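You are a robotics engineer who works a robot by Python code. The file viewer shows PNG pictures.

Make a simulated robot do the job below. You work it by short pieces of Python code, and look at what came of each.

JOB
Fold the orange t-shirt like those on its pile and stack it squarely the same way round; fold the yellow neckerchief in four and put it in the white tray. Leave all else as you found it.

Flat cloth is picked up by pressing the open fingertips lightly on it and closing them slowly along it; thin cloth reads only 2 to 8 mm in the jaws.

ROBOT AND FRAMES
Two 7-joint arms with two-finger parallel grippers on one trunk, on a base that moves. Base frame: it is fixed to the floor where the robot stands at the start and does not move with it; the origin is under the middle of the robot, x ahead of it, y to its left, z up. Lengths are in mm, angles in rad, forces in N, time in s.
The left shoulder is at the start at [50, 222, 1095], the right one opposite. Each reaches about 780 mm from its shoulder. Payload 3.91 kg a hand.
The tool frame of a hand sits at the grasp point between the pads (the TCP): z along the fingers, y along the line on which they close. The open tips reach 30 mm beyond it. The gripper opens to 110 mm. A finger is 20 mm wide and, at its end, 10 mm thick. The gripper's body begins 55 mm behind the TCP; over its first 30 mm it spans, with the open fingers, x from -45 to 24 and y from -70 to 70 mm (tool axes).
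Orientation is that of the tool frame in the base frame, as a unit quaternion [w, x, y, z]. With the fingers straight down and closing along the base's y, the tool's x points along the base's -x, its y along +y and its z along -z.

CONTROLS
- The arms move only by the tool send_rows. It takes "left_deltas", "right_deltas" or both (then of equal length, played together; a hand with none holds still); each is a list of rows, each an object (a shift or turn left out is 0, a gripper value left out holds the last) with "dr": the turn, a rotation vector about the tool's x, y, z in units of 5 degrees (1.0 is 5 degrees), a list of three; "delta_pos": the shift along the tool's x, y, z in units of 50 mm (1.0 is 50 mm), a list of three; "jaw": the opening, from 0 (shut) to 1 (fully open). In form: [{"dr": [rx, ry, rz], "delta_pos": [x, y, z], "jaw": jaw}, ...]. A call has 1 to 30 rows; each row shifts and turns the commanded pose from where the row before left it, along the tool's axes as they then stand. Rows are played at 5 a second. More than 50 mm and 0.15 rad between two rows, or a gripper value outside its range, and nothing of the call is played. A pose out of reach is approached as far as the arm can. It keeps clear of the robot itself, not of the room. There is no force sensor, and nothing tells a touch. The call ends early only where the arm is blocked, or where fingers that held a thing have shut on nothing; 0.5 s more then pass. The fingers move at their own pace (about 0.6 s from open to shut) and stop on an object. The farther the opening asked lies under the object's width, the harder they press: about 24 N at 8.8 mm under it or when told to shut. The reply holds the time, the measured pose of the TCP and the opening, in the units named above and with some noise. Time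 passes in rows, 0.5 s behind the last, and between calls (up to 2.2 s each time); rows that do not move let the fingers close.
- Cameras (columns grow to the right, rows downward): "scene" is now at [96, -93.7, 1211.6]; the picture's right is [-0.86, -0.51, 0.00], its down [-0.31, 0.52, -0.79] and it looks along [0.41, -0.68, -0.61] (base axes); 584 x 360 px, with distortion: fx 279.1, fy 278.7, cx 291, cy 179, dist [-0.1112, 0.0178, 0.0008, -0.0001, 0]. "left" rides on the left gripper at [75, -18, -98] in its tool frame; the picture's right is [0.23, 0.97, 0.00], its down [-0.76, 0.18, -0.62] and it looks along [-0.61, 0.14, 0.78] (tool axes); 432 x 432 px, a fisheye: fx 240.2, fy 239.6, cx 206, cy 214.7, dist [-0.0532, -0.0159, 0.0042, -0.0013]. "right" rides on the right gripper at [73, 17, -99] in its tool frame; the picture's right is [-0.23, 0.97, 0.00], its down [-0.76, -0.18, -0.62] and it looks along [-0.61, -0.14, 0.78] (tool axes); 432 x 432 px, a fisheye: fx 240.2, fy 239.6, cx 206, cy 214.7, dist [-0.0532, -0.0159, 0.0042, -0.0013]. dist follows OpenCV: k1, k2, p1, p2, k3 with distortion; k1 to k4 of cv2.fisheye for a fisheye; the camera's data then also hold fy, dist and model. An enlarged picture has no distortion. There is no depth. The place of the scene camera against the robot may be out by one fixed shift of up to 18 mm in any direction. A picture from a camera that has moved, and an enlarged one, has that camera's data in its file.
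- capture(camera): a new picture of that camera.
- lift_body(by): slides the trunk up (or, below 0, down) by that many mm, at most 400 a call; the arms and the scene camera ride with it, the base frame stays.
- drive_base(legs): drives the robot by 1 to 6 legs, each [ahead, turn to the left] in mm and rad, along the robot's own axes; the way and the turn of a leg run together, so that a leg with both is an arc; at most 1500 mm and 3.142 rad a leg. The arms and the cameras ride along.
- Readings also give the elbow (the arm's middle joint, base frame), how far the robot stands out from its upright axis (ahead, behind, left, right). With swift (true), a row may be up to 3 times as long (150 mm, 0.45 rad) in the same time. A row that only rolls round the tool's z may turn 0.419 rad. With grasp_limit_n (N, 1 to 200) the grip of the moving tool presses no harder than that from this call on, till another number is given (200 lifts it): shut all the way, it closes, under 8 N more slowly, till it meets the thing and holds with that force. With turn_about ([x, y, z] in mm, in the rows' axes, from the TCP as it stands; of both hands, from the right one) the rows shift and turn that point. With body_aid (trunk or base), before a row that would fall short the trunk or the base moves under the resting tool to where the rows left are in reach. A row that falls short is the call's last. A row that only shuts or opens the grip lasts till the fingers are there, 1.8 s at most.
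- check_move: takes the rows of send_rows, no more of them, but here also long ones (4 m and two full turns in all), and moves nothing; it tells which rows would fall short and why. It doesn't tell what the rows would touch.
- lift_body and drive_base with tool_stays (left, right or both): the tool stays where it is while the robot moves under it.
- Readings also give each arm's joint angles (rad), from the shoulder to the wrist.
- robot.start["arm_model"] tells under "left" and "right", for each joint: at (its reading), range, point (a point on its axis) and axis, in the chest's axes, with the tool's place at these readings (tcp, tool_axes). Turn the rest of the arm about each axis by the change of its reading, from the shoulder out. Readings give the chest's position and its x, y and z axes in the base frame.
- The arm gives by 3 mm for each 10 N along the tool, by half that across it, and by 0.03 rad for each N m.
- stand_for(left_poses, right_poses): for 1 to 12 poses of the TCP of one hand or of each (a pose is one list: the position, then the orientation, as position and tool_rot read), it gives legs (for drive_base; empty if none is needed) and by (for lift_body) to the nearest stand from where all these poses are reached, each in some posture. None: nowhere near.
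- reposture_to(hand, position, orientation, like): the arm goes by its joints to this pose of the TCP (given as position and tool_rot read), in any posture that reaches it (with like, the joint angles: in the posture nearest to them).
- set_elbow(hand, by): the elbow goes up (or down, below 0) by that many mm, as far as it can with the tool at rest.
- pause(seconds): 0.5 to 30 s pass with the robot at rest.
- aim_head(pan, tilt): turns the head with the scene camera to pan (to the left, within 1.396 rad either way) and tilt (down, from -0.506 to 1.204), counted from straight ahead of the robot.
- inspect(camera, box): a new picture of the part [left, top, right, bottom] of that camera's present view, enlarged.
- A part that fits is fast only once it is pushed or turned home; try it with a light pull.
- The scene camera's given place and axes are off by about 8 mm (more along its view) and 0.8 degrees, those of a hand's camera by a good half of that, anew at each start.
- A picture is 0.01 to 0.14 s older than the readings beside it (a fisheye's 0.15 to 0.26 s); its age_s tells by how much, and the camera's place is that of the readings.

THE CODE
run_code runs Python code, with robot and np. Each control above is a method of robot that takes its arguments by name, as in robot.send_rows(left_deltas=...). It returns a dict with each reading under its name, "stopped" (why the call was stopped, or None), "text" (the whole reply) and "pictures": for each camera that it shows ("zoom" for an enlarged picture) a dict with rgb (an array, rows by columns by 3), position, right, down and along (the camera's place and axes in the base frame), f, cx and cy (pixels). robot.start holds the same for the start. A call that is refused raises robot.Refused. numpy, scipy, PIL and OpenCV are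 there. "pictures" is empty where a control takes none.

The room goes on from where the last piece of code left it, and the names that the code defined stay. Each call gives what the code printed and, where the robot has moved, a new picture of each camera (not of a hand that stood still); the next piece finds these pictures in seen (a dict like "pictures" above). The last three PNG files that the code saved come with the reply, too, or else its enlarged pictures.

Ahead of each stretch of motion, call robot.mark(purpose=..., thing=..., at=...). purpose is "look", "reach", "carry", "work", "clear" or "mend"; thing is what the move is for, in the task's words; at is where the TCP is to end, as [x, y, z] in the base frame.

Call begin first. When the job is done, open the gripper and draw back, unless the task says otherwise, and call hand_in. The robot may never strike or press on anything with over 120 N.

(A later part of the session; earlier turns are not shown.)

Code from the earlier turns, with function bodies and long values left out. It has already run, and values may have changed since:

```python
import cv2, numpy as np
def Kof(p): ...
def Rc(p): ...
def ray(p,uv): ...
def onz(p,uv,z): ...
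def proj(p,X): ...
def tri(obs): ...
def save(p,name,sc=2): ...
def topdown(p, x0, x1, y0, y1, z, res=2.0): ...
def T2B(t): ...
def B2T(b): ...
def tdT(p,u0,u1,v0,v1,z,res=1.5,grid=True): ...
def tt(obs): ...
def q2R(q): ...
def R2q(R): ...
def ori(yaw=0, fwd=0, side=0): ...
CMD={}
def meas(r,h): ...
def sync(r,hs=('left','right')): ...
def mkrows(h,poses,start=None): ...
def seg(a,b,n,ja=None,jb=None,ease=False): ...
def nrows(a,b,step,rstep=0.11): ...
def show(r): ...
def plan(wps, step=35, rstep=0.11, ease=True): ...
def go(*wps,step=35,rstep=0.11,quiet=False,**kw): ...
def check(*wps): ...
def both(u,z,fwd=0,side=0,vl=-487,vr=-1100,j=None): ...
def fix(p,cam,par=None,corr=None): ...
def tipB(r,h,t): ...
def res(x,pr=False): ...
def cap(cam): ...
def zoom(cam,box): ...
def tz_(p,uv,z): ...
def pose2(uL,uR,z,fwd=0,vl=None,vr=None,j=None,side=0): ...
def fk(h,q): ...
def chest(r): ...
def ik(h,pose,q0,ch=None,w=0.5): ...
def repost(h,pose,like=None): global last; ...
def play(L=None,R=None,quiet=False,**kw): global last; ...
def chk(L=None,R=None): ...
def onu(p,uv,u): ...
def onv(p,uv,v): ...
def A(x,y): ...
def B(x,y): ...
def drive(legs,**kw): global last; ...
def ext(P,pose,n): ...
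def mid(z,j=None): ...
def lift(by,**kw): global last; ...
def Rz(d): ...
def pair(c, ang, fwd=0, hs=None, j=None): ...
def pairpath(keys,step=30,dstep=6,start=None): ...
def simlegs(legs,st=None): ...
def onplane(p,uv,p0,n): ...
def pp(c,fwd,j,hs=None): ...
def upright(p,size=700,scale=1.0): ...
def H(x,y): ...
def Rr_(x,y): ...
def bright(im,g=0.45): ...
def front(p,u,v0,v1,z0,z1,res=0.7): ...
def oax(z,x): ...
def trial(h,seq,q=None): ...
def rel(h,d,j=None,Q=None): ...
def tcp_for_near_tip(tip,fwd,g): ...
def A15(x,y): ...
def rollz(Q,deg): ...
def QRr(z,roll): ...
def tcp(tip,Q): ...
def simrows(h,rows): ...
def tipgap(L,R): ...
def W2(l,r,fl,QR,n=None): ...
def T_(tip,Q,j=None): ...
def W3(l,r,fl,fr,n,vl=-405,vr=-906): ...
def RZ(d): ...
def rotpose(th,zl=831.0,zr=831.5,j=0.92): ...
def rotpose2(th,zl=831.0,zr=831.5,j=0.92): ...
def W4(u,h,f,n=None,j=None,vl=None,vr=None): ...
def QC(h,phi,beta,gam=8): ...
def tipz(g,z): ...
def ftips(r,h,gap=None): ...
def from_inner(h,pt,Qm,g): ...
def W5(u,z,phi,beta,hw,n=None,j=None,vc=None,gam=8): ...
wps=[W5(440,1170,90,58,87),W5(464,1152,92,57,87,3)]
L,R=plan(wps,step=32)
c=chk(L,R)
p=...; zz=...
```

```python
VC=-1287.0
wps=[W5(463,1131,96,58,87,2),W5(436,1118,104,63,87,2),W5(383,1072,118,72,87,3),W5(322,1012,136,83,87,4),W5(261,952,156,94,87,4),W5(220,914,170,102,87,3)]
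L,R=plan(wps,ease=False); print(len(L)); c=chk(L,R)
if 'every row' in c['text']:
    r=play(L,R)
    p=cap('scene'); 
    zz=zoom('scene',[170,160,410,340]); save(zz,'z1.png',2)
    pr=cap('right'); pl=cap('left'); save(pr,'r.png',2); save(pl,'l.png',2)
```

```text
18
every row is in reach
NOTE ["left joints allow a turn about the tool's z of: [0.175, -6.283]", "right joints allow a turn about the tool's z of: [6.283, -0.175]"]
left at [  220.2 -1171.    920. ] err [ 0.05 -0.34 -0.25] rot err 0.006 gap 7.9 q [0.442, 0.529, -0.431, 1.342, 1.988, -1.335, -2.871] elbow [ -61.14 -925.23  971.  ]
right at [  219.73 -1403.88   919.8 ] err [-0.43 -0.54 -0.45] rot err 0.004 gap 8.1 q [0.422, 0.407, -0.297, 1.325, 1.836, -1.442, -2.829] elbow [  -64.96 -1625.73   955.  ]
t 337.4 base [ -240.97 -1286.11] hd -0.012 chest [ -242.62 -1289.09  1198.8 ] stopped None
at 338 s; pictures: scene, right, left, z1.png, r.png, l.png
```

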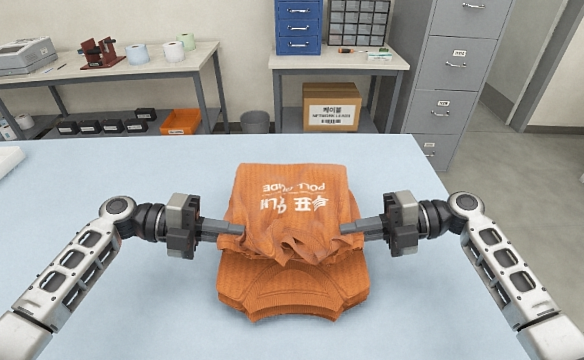

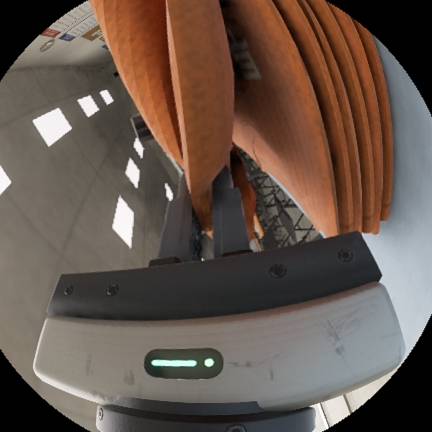

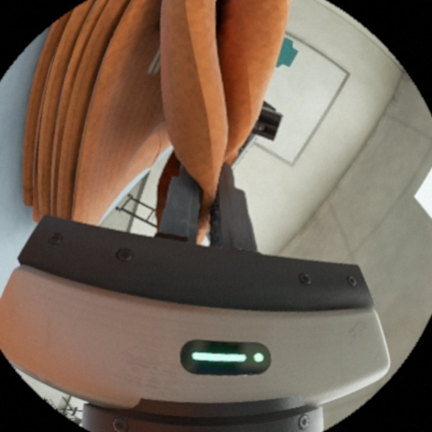

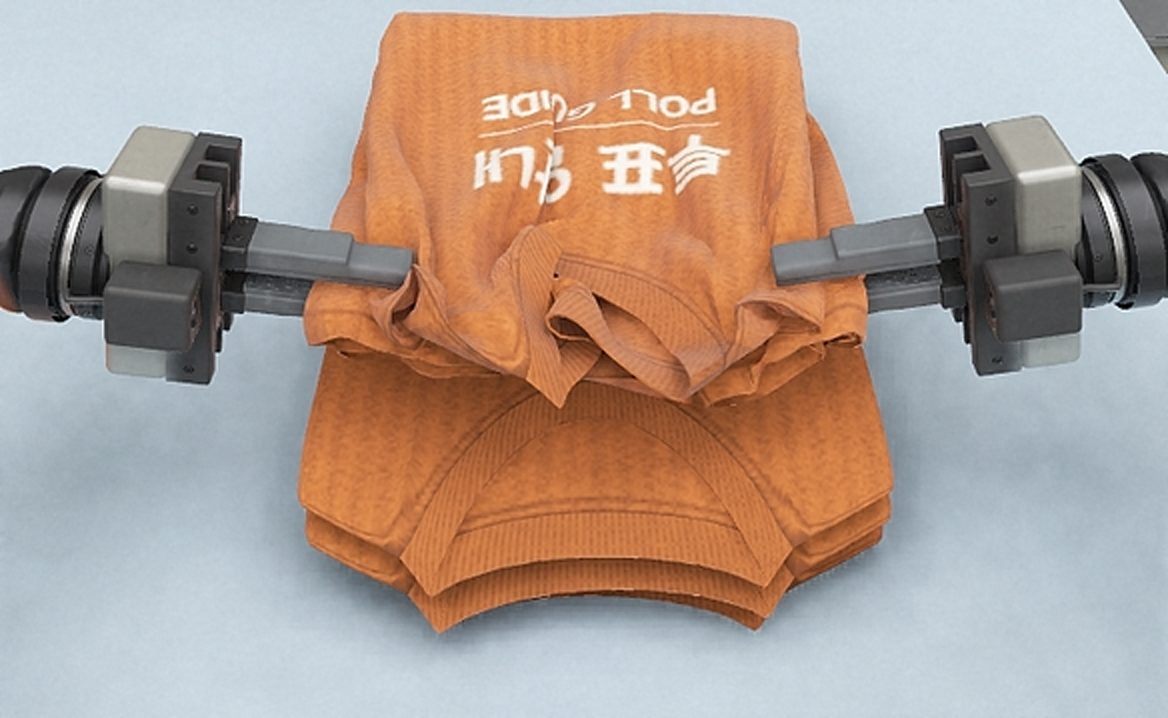

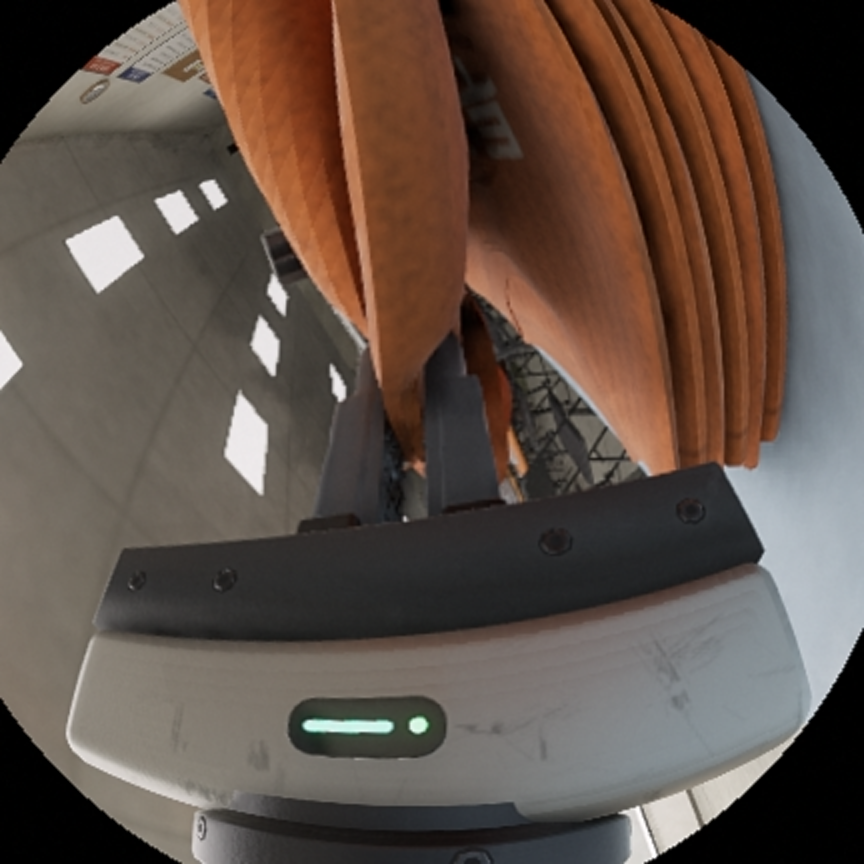

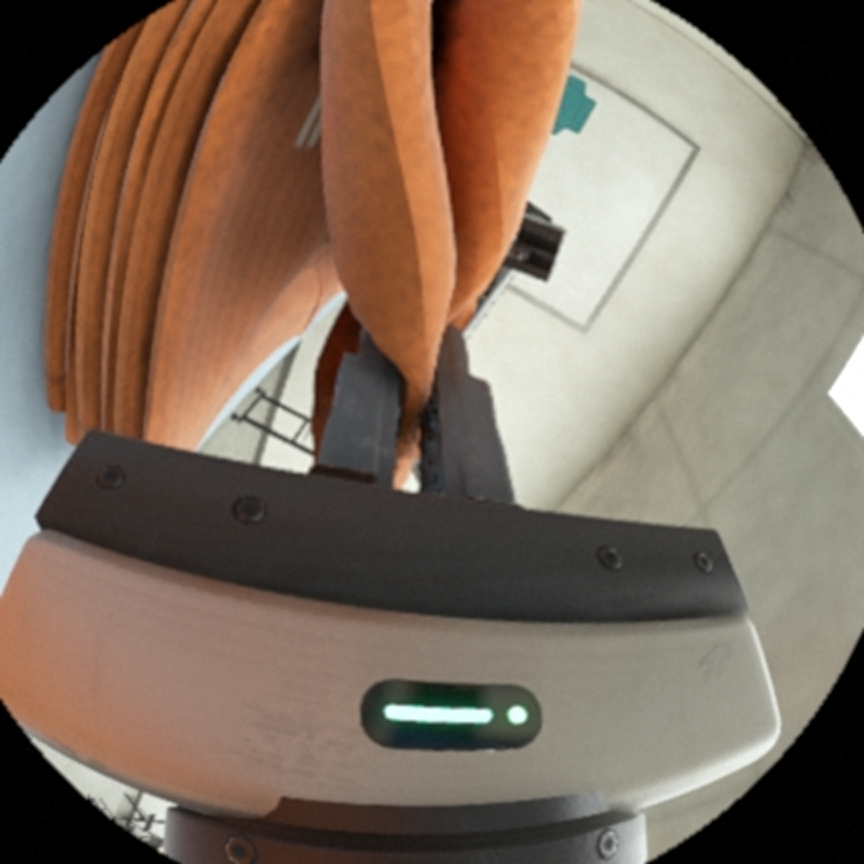

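```python
for k,(x,y) in {'fL':(392,17),'fM':(600,13),'fR':(797,22)}.items():
    print(k,[np.round(tz_(zz,(x/2,y/2),z_)[0]) for z_ in (868,878)])
z1=zoom('scene',[205,205,295,275]); save(z1,'z1.png',2)
z2=zoom('scene',[290,205,380,275]); save(z2,'z2.png',2)
z3=zoom('right',[140,120,280,260]); z4=zoom('left',[140,120,280,260])
save(np.hstack([z4['rgb'],z3['rgb']]),'z3.png',1.5)
```

```text
fL [array([  492., -1150.,   868.]), array([  478., -1153.,   878.])]
fM [array([  494., -1296.,   868.]), array([  480., -1296.,   878.])]
fR [array([  481., -1432.,   868.]), array([  467., -1429.,   878.])]
at 338 s; pictures: z1.png, z2.png, z3.png
```

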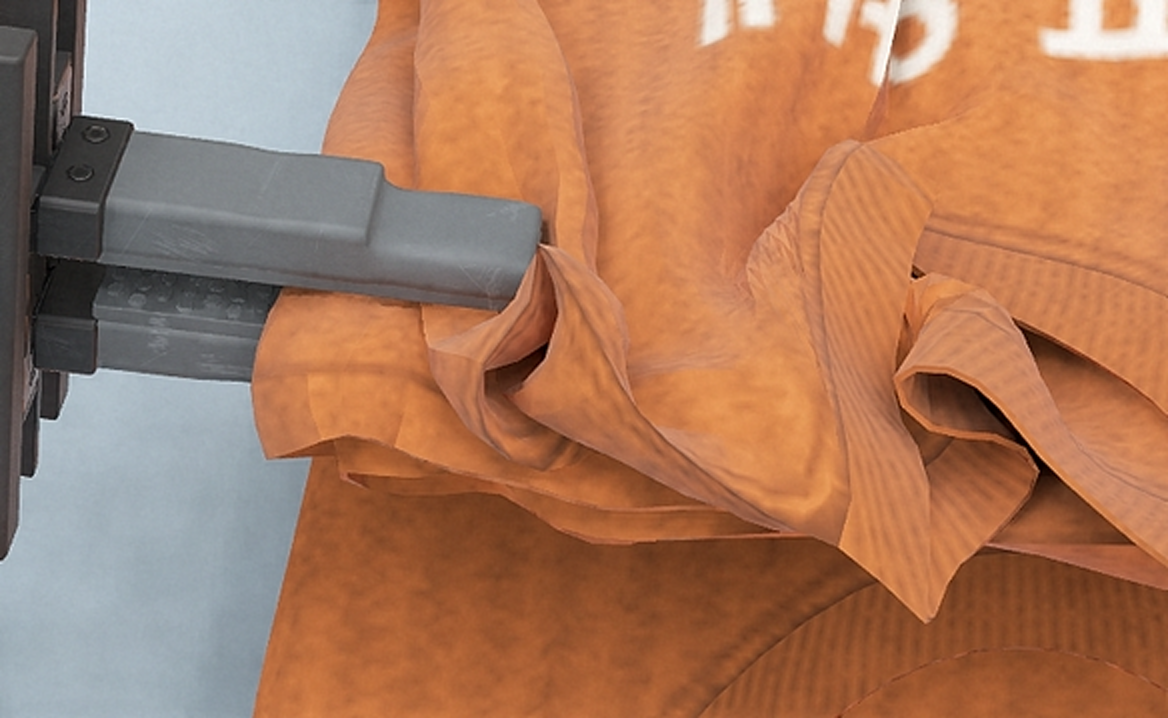

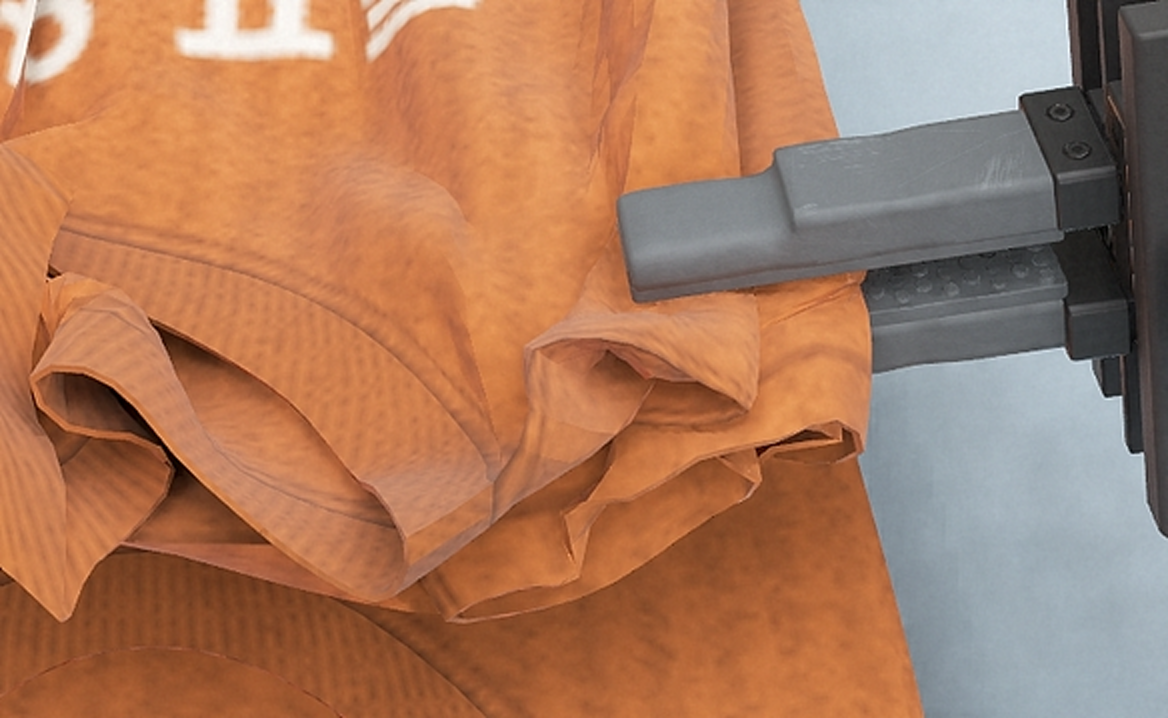

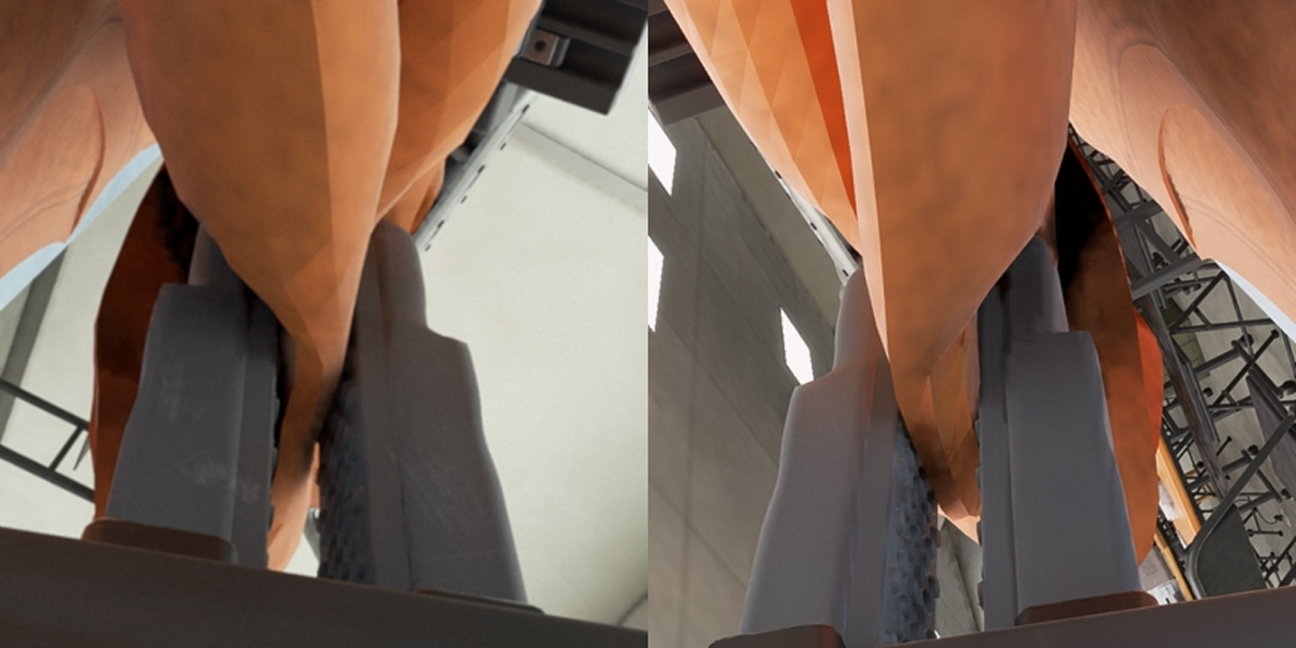

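```python
pR,QRc=CMD['right']
_,R=plan([dict(right=(pR,QRc,0.0),n=2),dict(right=(pR-31*QRc[:,2],QRc,0.0),n=6)],ease=False)
c=chk(None,R)
robot.mark(purpose='work',thing='orange t-shirt',at=[float(x) for x in T2B(R[-1][0])])
r=play(None,R,grasp_limit_n=2.5)
zz=zoom('scene',[200,190,390,290]); save(zz,'z1.png',2)
```

```text
every row is in reach
NOTE ["right joints allow a turn about the tool's z of: [6.283, -0.175]"]
left at [  220.33 -1171.91   920.3 ] err [ 0.18 -1.26  0.05] rot err 0.006 gap 7.9 q [0.443, 0.527, -0.433, 1.34, 1.99, -1.335, -2.869] elbow [ -60.79 -926.17  970.  ]
right at [  219.84 -1432.48   926.4 ] err [-0.47  1.18 -0.3 ] rot err 0.007 gap 10.4 q [0.429, 0.464, -0.279, 1.309, 1.888, -1.482, -2.848] elbow [  -66.6  -1641.21   963.  ]
t 340.2 base [ -240.97 -1286.11] hd -0.012 chest [ -242.66 -1288.99  1198.8 ] stopped None
at 341 s; pictures: scene, right, z1.png
```

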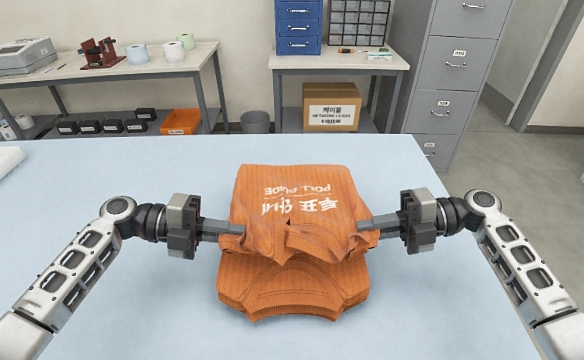

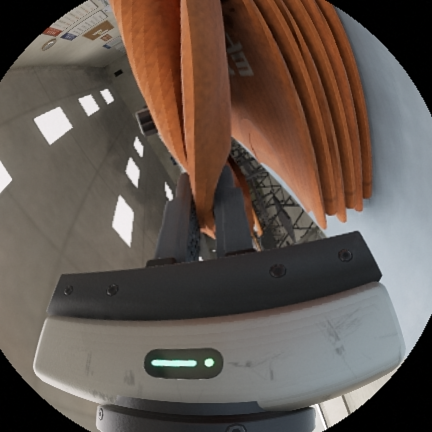

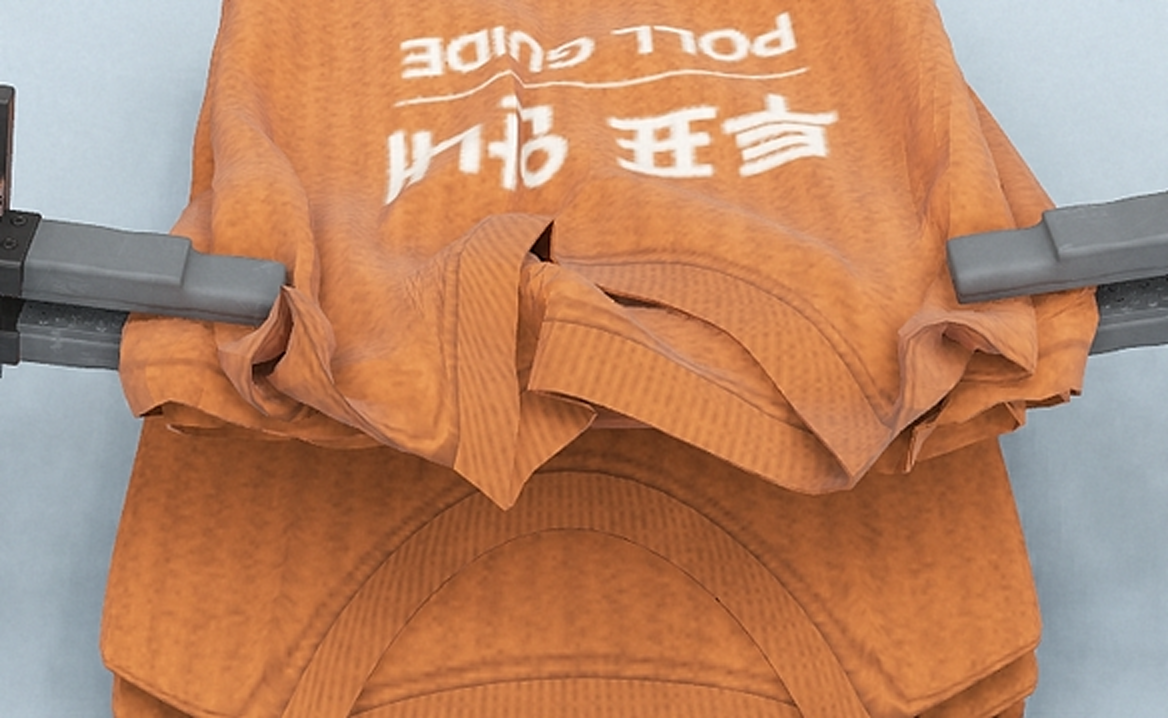

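```python
pR,QRc=CMD['right']
_,R=plan([dict(right=(pR,QRc,0.0),n=2),dict(right=(pR-10*QRc[:,2],QRc,0.0),n=3)],ease=False)
r=play(None,R,grasp_limit_n=1)
zz=zoom('scene',[200,190,390,290]); save(zz,'z1.png',2)
z2=zoom('scene',[320,205,395,265]); save(z2,'z2.png',2)
```

```text
NOTE ["right joints allow a turn about the tool's z of: [6.283, -0.175]"]
left at [  220.37 -1172.01   920.2 ] err [ 0.22 -1.35 -0.05] rot err 0.006 gap 7.9 q [0.443, 0.525, -0.433, 1.34, 1.99, -1.335, -2.869] elbow [ -60.79 -926.17  970.  ]
right at [  219.73 -1441.82   928.8 ] err [-0.63  1.62  0.02] rot err 0.008 gap 10.8 q [0.431, 0.478, -0.267, 1.302, 1.901, -1.501, -2.847] elbow [  -67.38 -1644.82   965.  ]
t 341.8 base [ -240.97 -1286.11] hd -0.012 chest [ -242.62 -1289.09  1198.8 ] stopped None
at 342 s; pictures: scene, right, z1.png, z2.png
```

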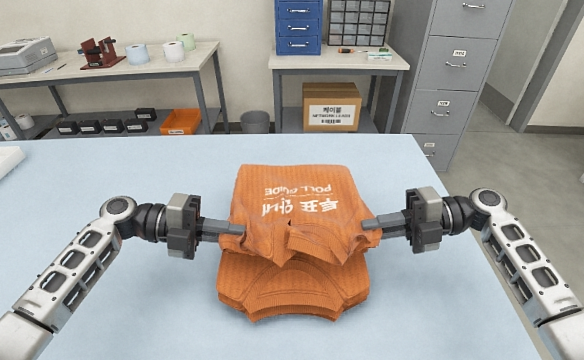

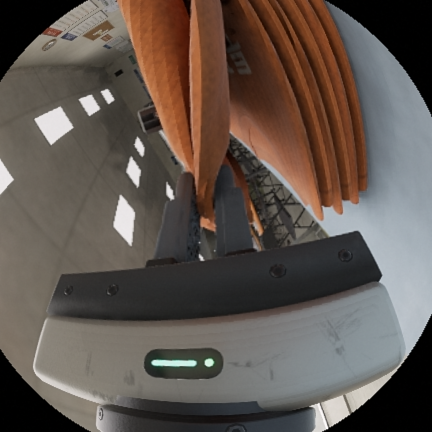

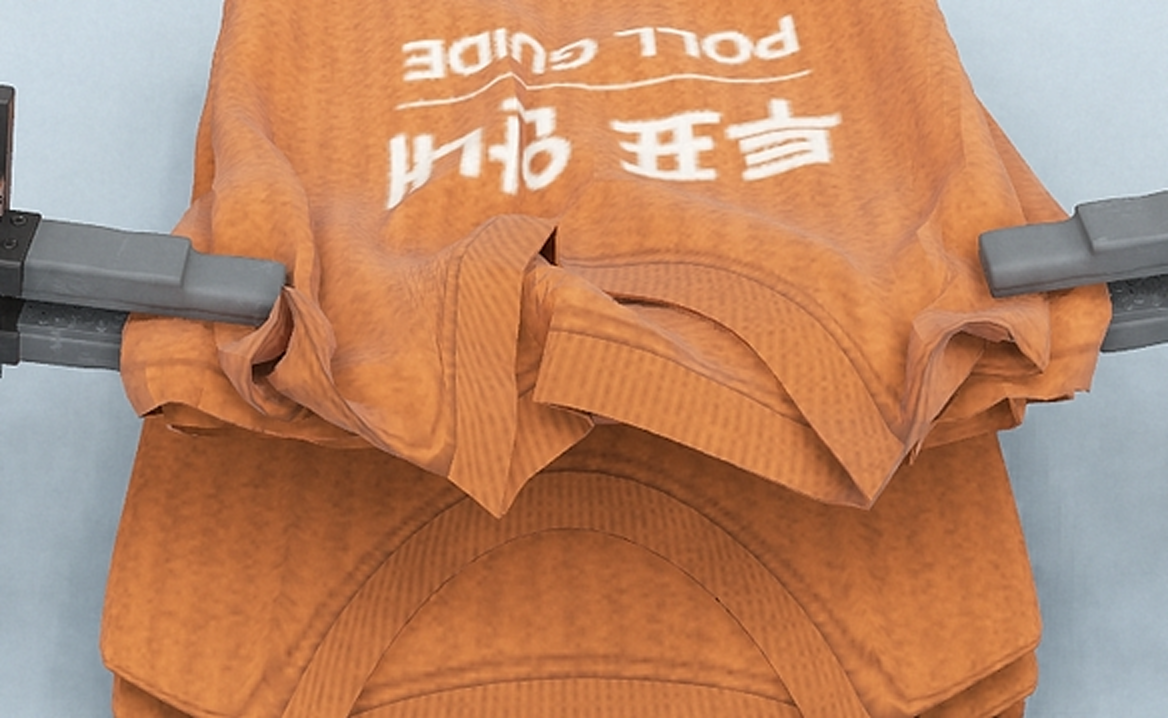

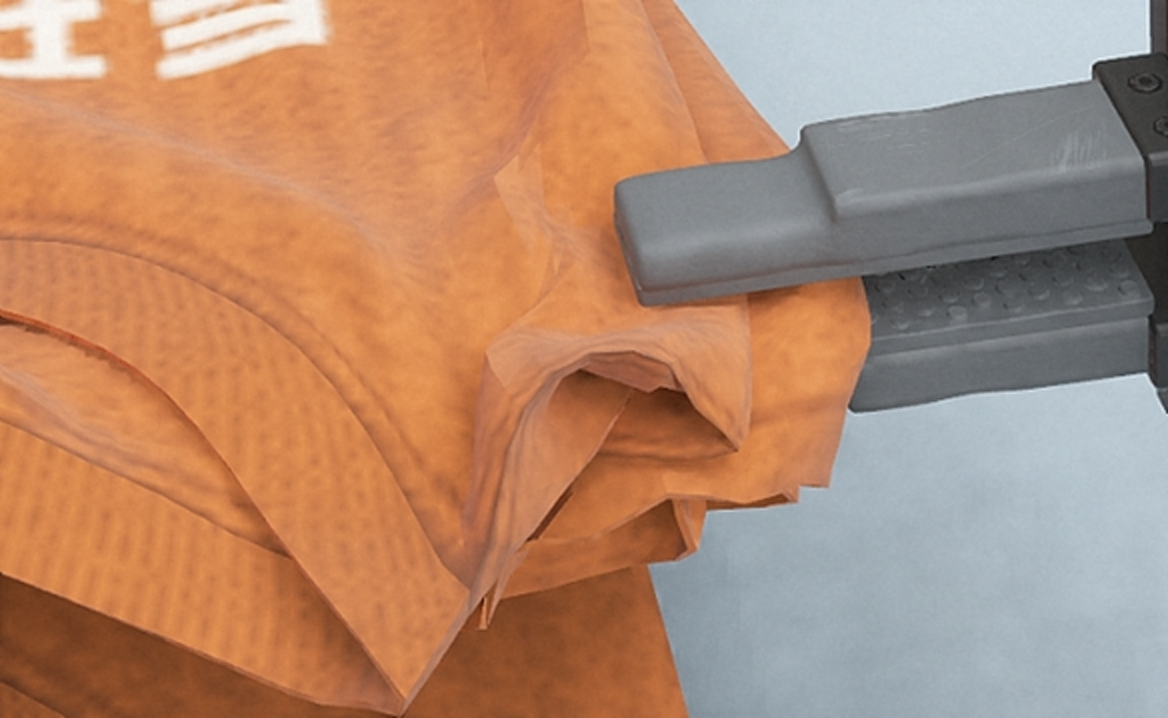

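```python
def W6(u,z,phi,beta,vl,vr,n=None,j=None):
    d=dict(left=T_([u,vl,z],QC('left',phi,beta),j),right=T_([u,vr,z],QC('right',phi,beta),j))
    if n: d['n']=n
    return d
wps=[W6(214,906,171,104,-1197,-1402,2,0.0),W6(189,878,174,110,-1196,-1396,4,0.0)]
L,R=plan(wps,ease=False); c=chk(L,R)
if 'every row' in c['text']:
    robot.mark(purpose='carry',thing='orange t-shirt',at=[float(x) for x in T2B(R[-1][0])])
    r=play(L,R,grasp_limit_n=200)
    p=cap('scene')
    zz=zoom('scene',[190,150,400,335]); save(zz,'z1.png',2)
    im=tdT(zz,70,520,-1480,-1100,872,res=0.6); save(im,'t.png',1)
```

```text
every row is in reach
NOTE ["left joints allow a turn about the tool's z of: [0.175, -6.283]", "right joints allow a turn about the tool's z of: [6.109, 0.0]"]
left at [  189.33 -1168.22   888.6 ] err [ 0.   -0.44  0.42] rot err 0.006 gap 7.9 q [0.353, 0.592, -0.459, 1.471, 1.883, -1.278, -2.876] elbow [ -85.17 -909.72  969.  ]
right at [  188.51 -1423.68   888.2 ] err [-0.82  0.54  0.02] rot err 0.004 gap 7.7 q [0.319, 0.499, -0.312, 1.445, 1.77, -1.408, -2.864] elbow [  -94.4  -1649.68   954.  ]
t 343.7 base [ -240.97 -1286.11] hd -0.012 chest [ -242.62 -1289.09  1198.8 ] stopped None
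at 345 s; pictures: scene, right, left, z1.png, t.png
```

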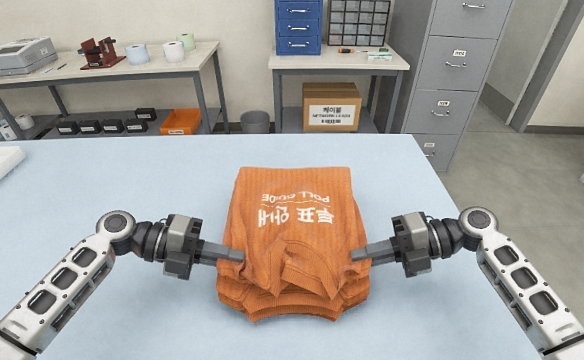

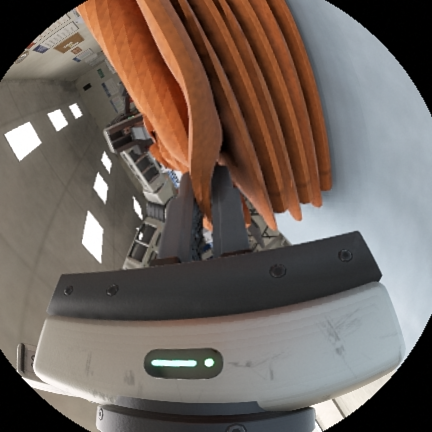

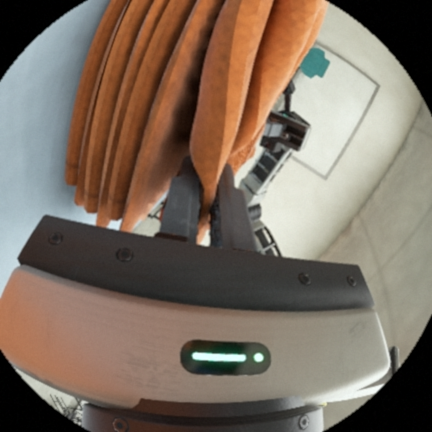

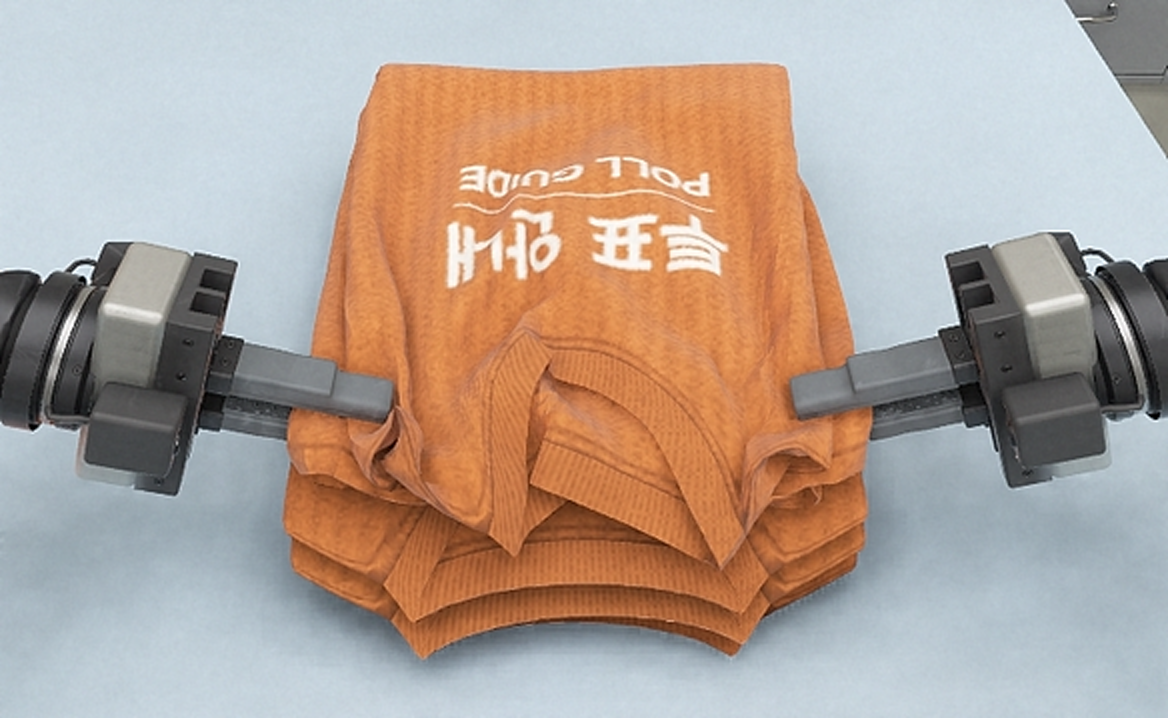

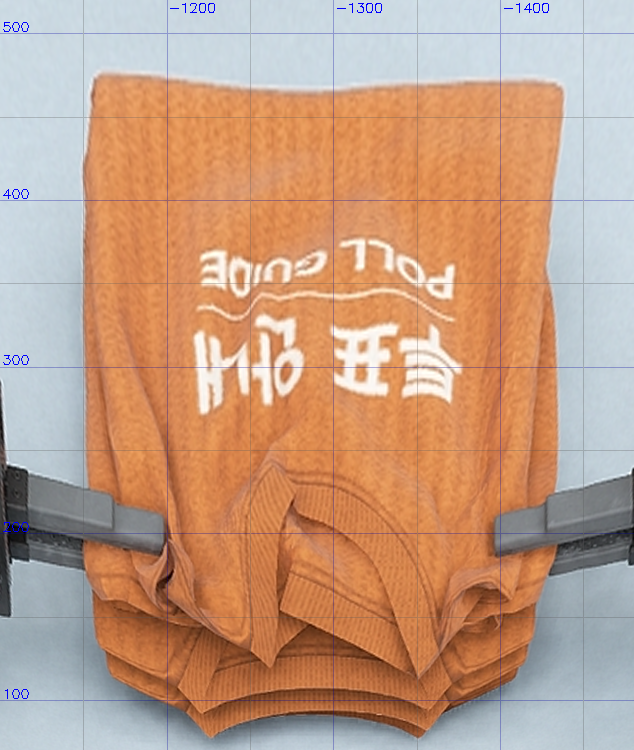

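```python
pL,QLc=CMD['left']; pR,QRc=CMD['right']
up=np.array([0,0,1.])
wps=[dict(left=(pL+5*up,QLc,0.2),right=(pR+5*up,QRc,0.2),n=2),
     dict(left=(pL+[0,66,10],QLc,0.2),right=(pR+[0,-56,10],QRc,0.2),n=4),
     dict(left=T_([182,-1135,925],QC('left',178,140),0.35),right=T_([182,-1445,925],QC('right',178,140),0.35),n=4)]
L,R=plan(wps,ease=False); c=chk(L,R)
if 'every row' in c['text']:
    robot.mark(purpose='clear',thing='orange t-shirt',at=[float(x) for x in T2B(R[-1][0])])
    r=play(L,R)
    p=cap('scene')
    zz=zoom('scene',[205,210,380,325]); save(zz,'z1.png',2)
    ZR=zoom('right',[100,130,330,330]); save(ZR,'zr.png',2)
    ZL=zoom('left',[90,110,320,310]); save(ZL,'zl.png',2)
```

```text
every row is in reach
NOTE ["left joints allow a turn about the tool's z of: [0.524, -5.411]", "right joints allow a turn about the tool's z of: [5.411, -0.524]"]
left at [  182.91 -1115.82   947.8 ] err [-0.68 -0.35  0.08] rot err 0.005 gap 38.9 q [0.599, 0.824, -0.59, 1.756, 1.618, -1.454, -2.407] elbow [ -56.84 -857.34 1036.  ]
right at [  182.82 -1464.1    947.6 ] err [-0.77  0.43 -0.12] rot err 0.004 gap 38.0 q [0.55, 0.71, -0.464, 1.731, 1.532, -1.576, -2.421] elbow [  -60.47 -1699.93  1012.  ]
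t 347.1 base [ -240.97 -1286.11] hd -0.012 chest [ -242.71 -1289.12  1199.9 ] stopped None
at 347 s; pictures: scene, right, left, z1.png, zr.png, zl.png
```

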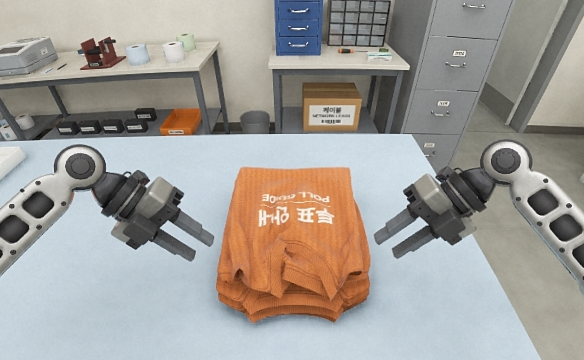

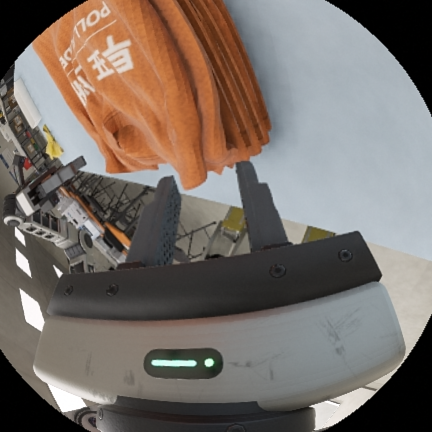

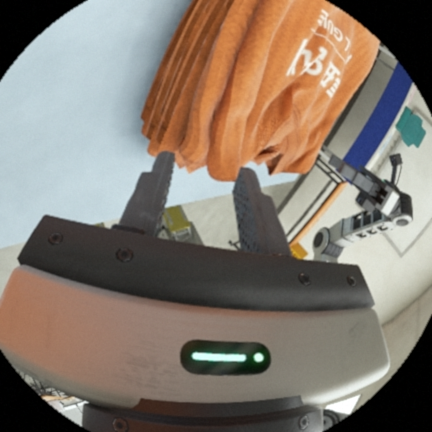

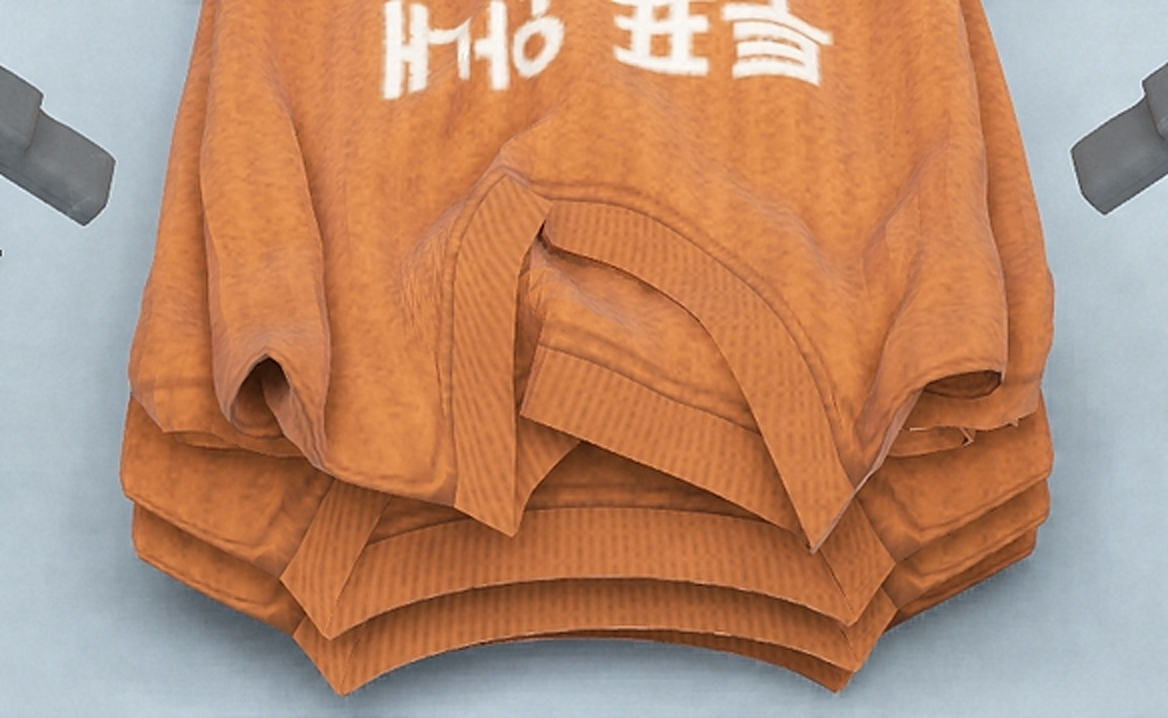

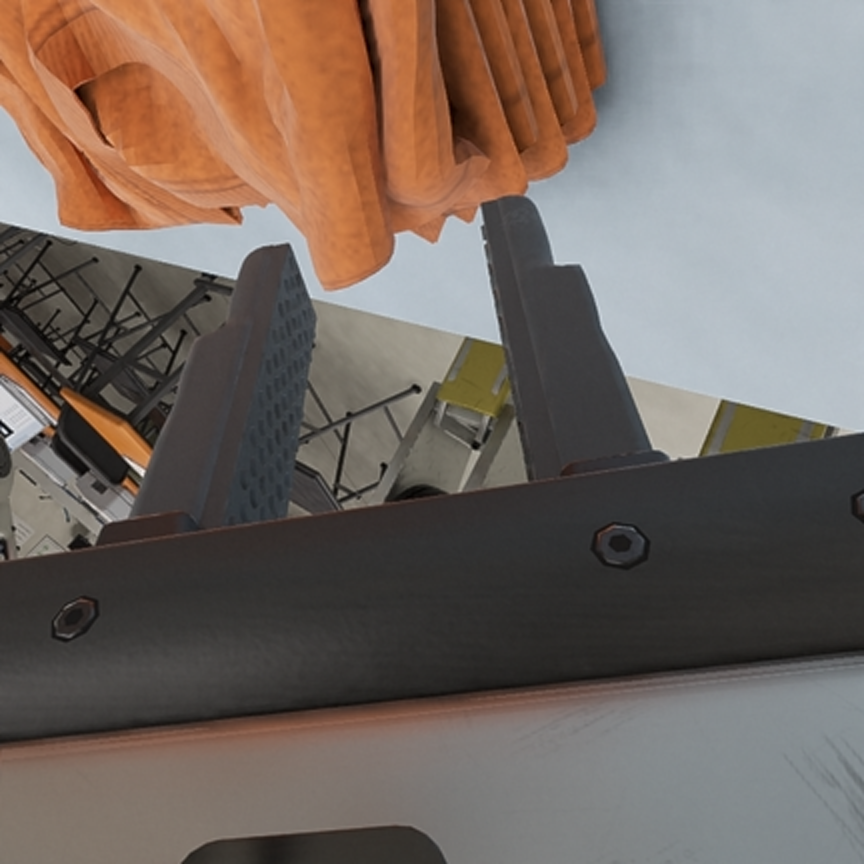

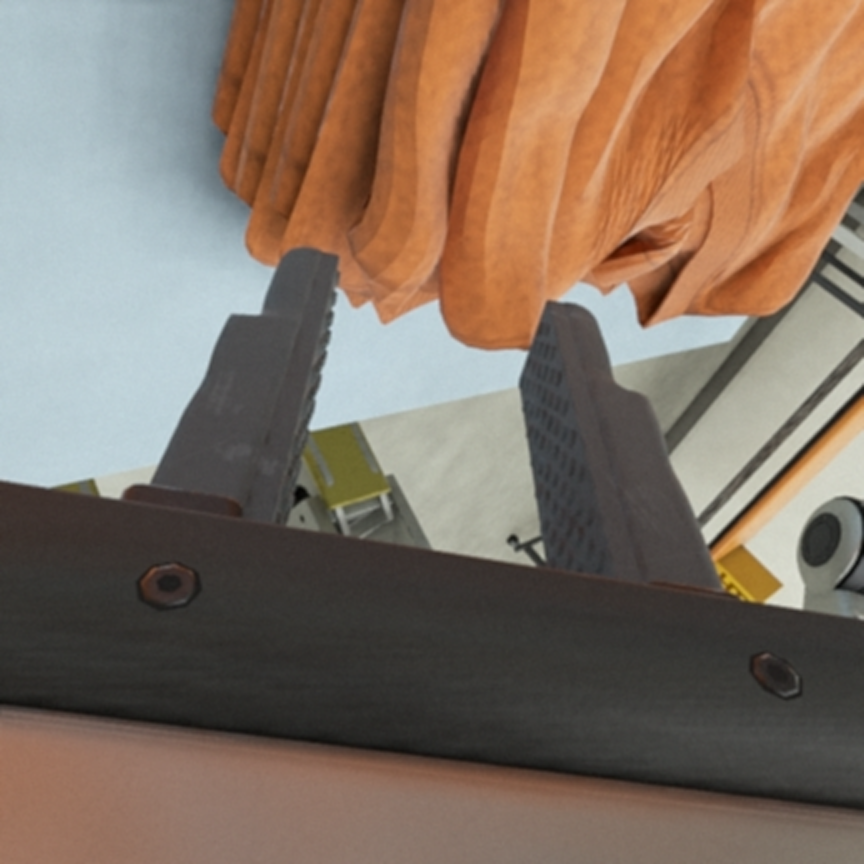

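```python
ZS=zz
for k,(a,b) in {'L outer':((217,395),(447,325)),'L top':((270,350),(525,348)),'L mid':((235,370),(480,348)),'L hem corner':((131,385),(352,240))}.items():
    print(k,tt([(ZS,(a[0]/2,a[1]/2)),(ZL,(b[0]/2,b[1]/2))]))
for k,(a,b) in {'R outer':((1005,375),(392,262)),'R top':((935,372),(325,288)),'R hem corner':((1048,360),(488,160))}.items():
    print(k,tt([(ZS,(a[0]/2,a[1]/2)),(ZR,(b[0]/2,b[1]/2))]))
print('tipR',tt([(ZS,(814/2,551/2)),(ZR,(241/2,222/2))]),tt([(ZS,(814/2,551/2)),(ZL,(645/2,326/2))]))
im=tdT(ZS,90,300,-1460,-1120,885,res=0.3); save(im,'t.png',1)
```

```text
L outer (array([  150.32, -1185.34,   889.9 ]), [0.5, 0.5])
L top (array([  153.39, -1201.8 ,   906.77]), [0.7, 0.7])
L mid (array([  150.39, -1191.09,   900.67]), [1.7, 1.7])
L hem corner (array([  165.91, -1155.83,   871.65]), [0.8, 0.8])
R outer (array([  151.4 , -1405.24,   895.28]), [0.3, 0.3])
R top (array([  146.42, -1383.39,   905.72]), [0.6, 0.6])
R hem corner (array([  169.89, -1427.21,   870.44]), [1.5, 1.5])
tipR (array([  132.66, -1336.55,   880.47]), [24.9, 24.9]) (array([  116.24, -1351.13,   868.85]), [1.4, 1.4])
at 347 s; pictures: t.png
```

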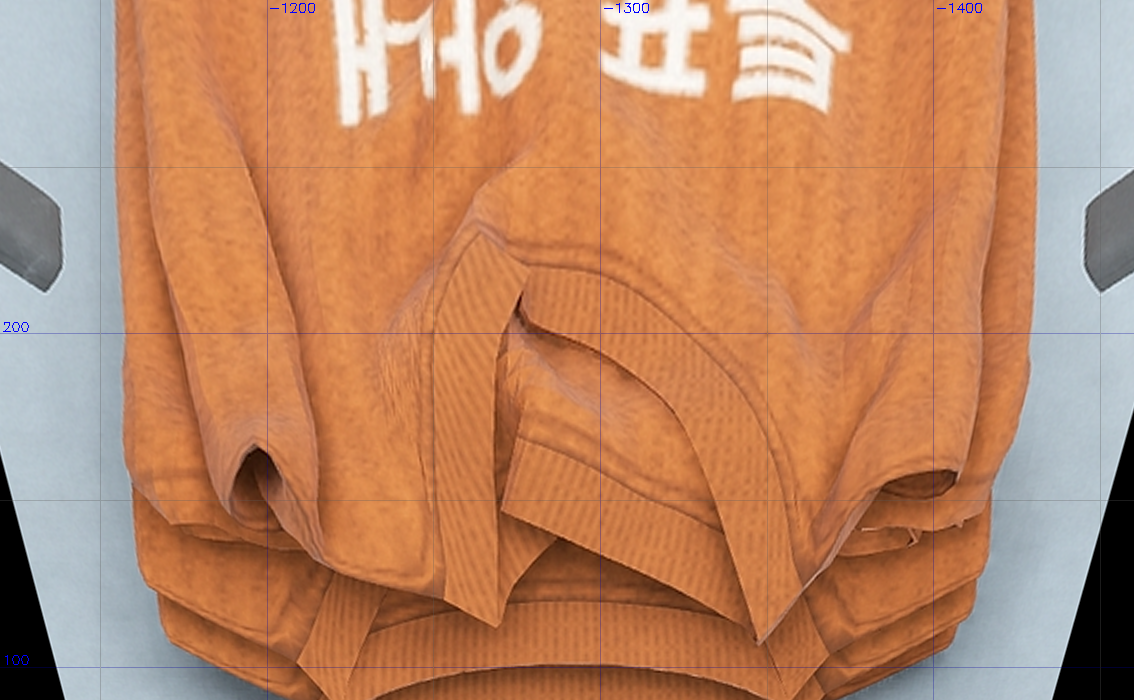

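```python
QLt=QC('left',180,186,4); QRt=QC('right',180,180,4)
wps=[dict(left=T_([170,-1190,930],QC('left',180,176,4),0.45),right=T_([168,-1395,930],QC('right',180,172,4),0.45),n=5),
     dict(left=T_([168,-1198,912],QLt,0.47),right=T_([166,-1390,912],QRt,0.47),n=2),
     dict(left=T_([168,-1199,882],QLt,0.47),right=T_([166,-1389,881],QRt,0.47),n=3)]
L,R=plan(wps,ease=False); c=chk(L,R)
if 'every row' in c['text']:
    robot.mark(purpose='mend',thing='orange t-shirt',at=[float(x) for x in T2B(R[-1][0])])
    r=play(L,R)
    zz=zoom('scene',[205,210,380,325]); save(zz,'z1.png',2)
    ZR=zoom('right',[110,90,310,280]); save(ZR,'zr.png',2)
    ZL=zoom('left',[110,90,310,280]); save(ZL,'zl.png',2)
```

```text
every row is in reach
NOTE ["left joints allow a turn about the tool's z of: [1.222, -4.887]", "right joints allow a turn about the tool's z of: [4.887, -1.222]"]
left at [  170.15 -1202.08   912.  ] err [-0.45 -0.36  0.24] rot err 0.006 gap 50.9 q [1.15, 0.452, -1.361, 1.693, 1.244, -1.742, -1.759] elbow [  64.17 -957.02 1091.  ]
right at [  166.93 -1389.18   911.  ] err [-1.13  0.18  0.07] rot err 0.002 gap 50.2 q [0.998, 0.494, -1.175, 1.754, 1.161, -1.761, -1.85] elbow [   36.19 -1638.85  1060.  ]
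t 349.7 base [ -240.97 -1286.11] hd -0.012 chest [ -242.75 -1289.03  1199.7 ] stopped None
at 350 s; pictures: scene, right, left, z1.png, zr.png, zl.png
```

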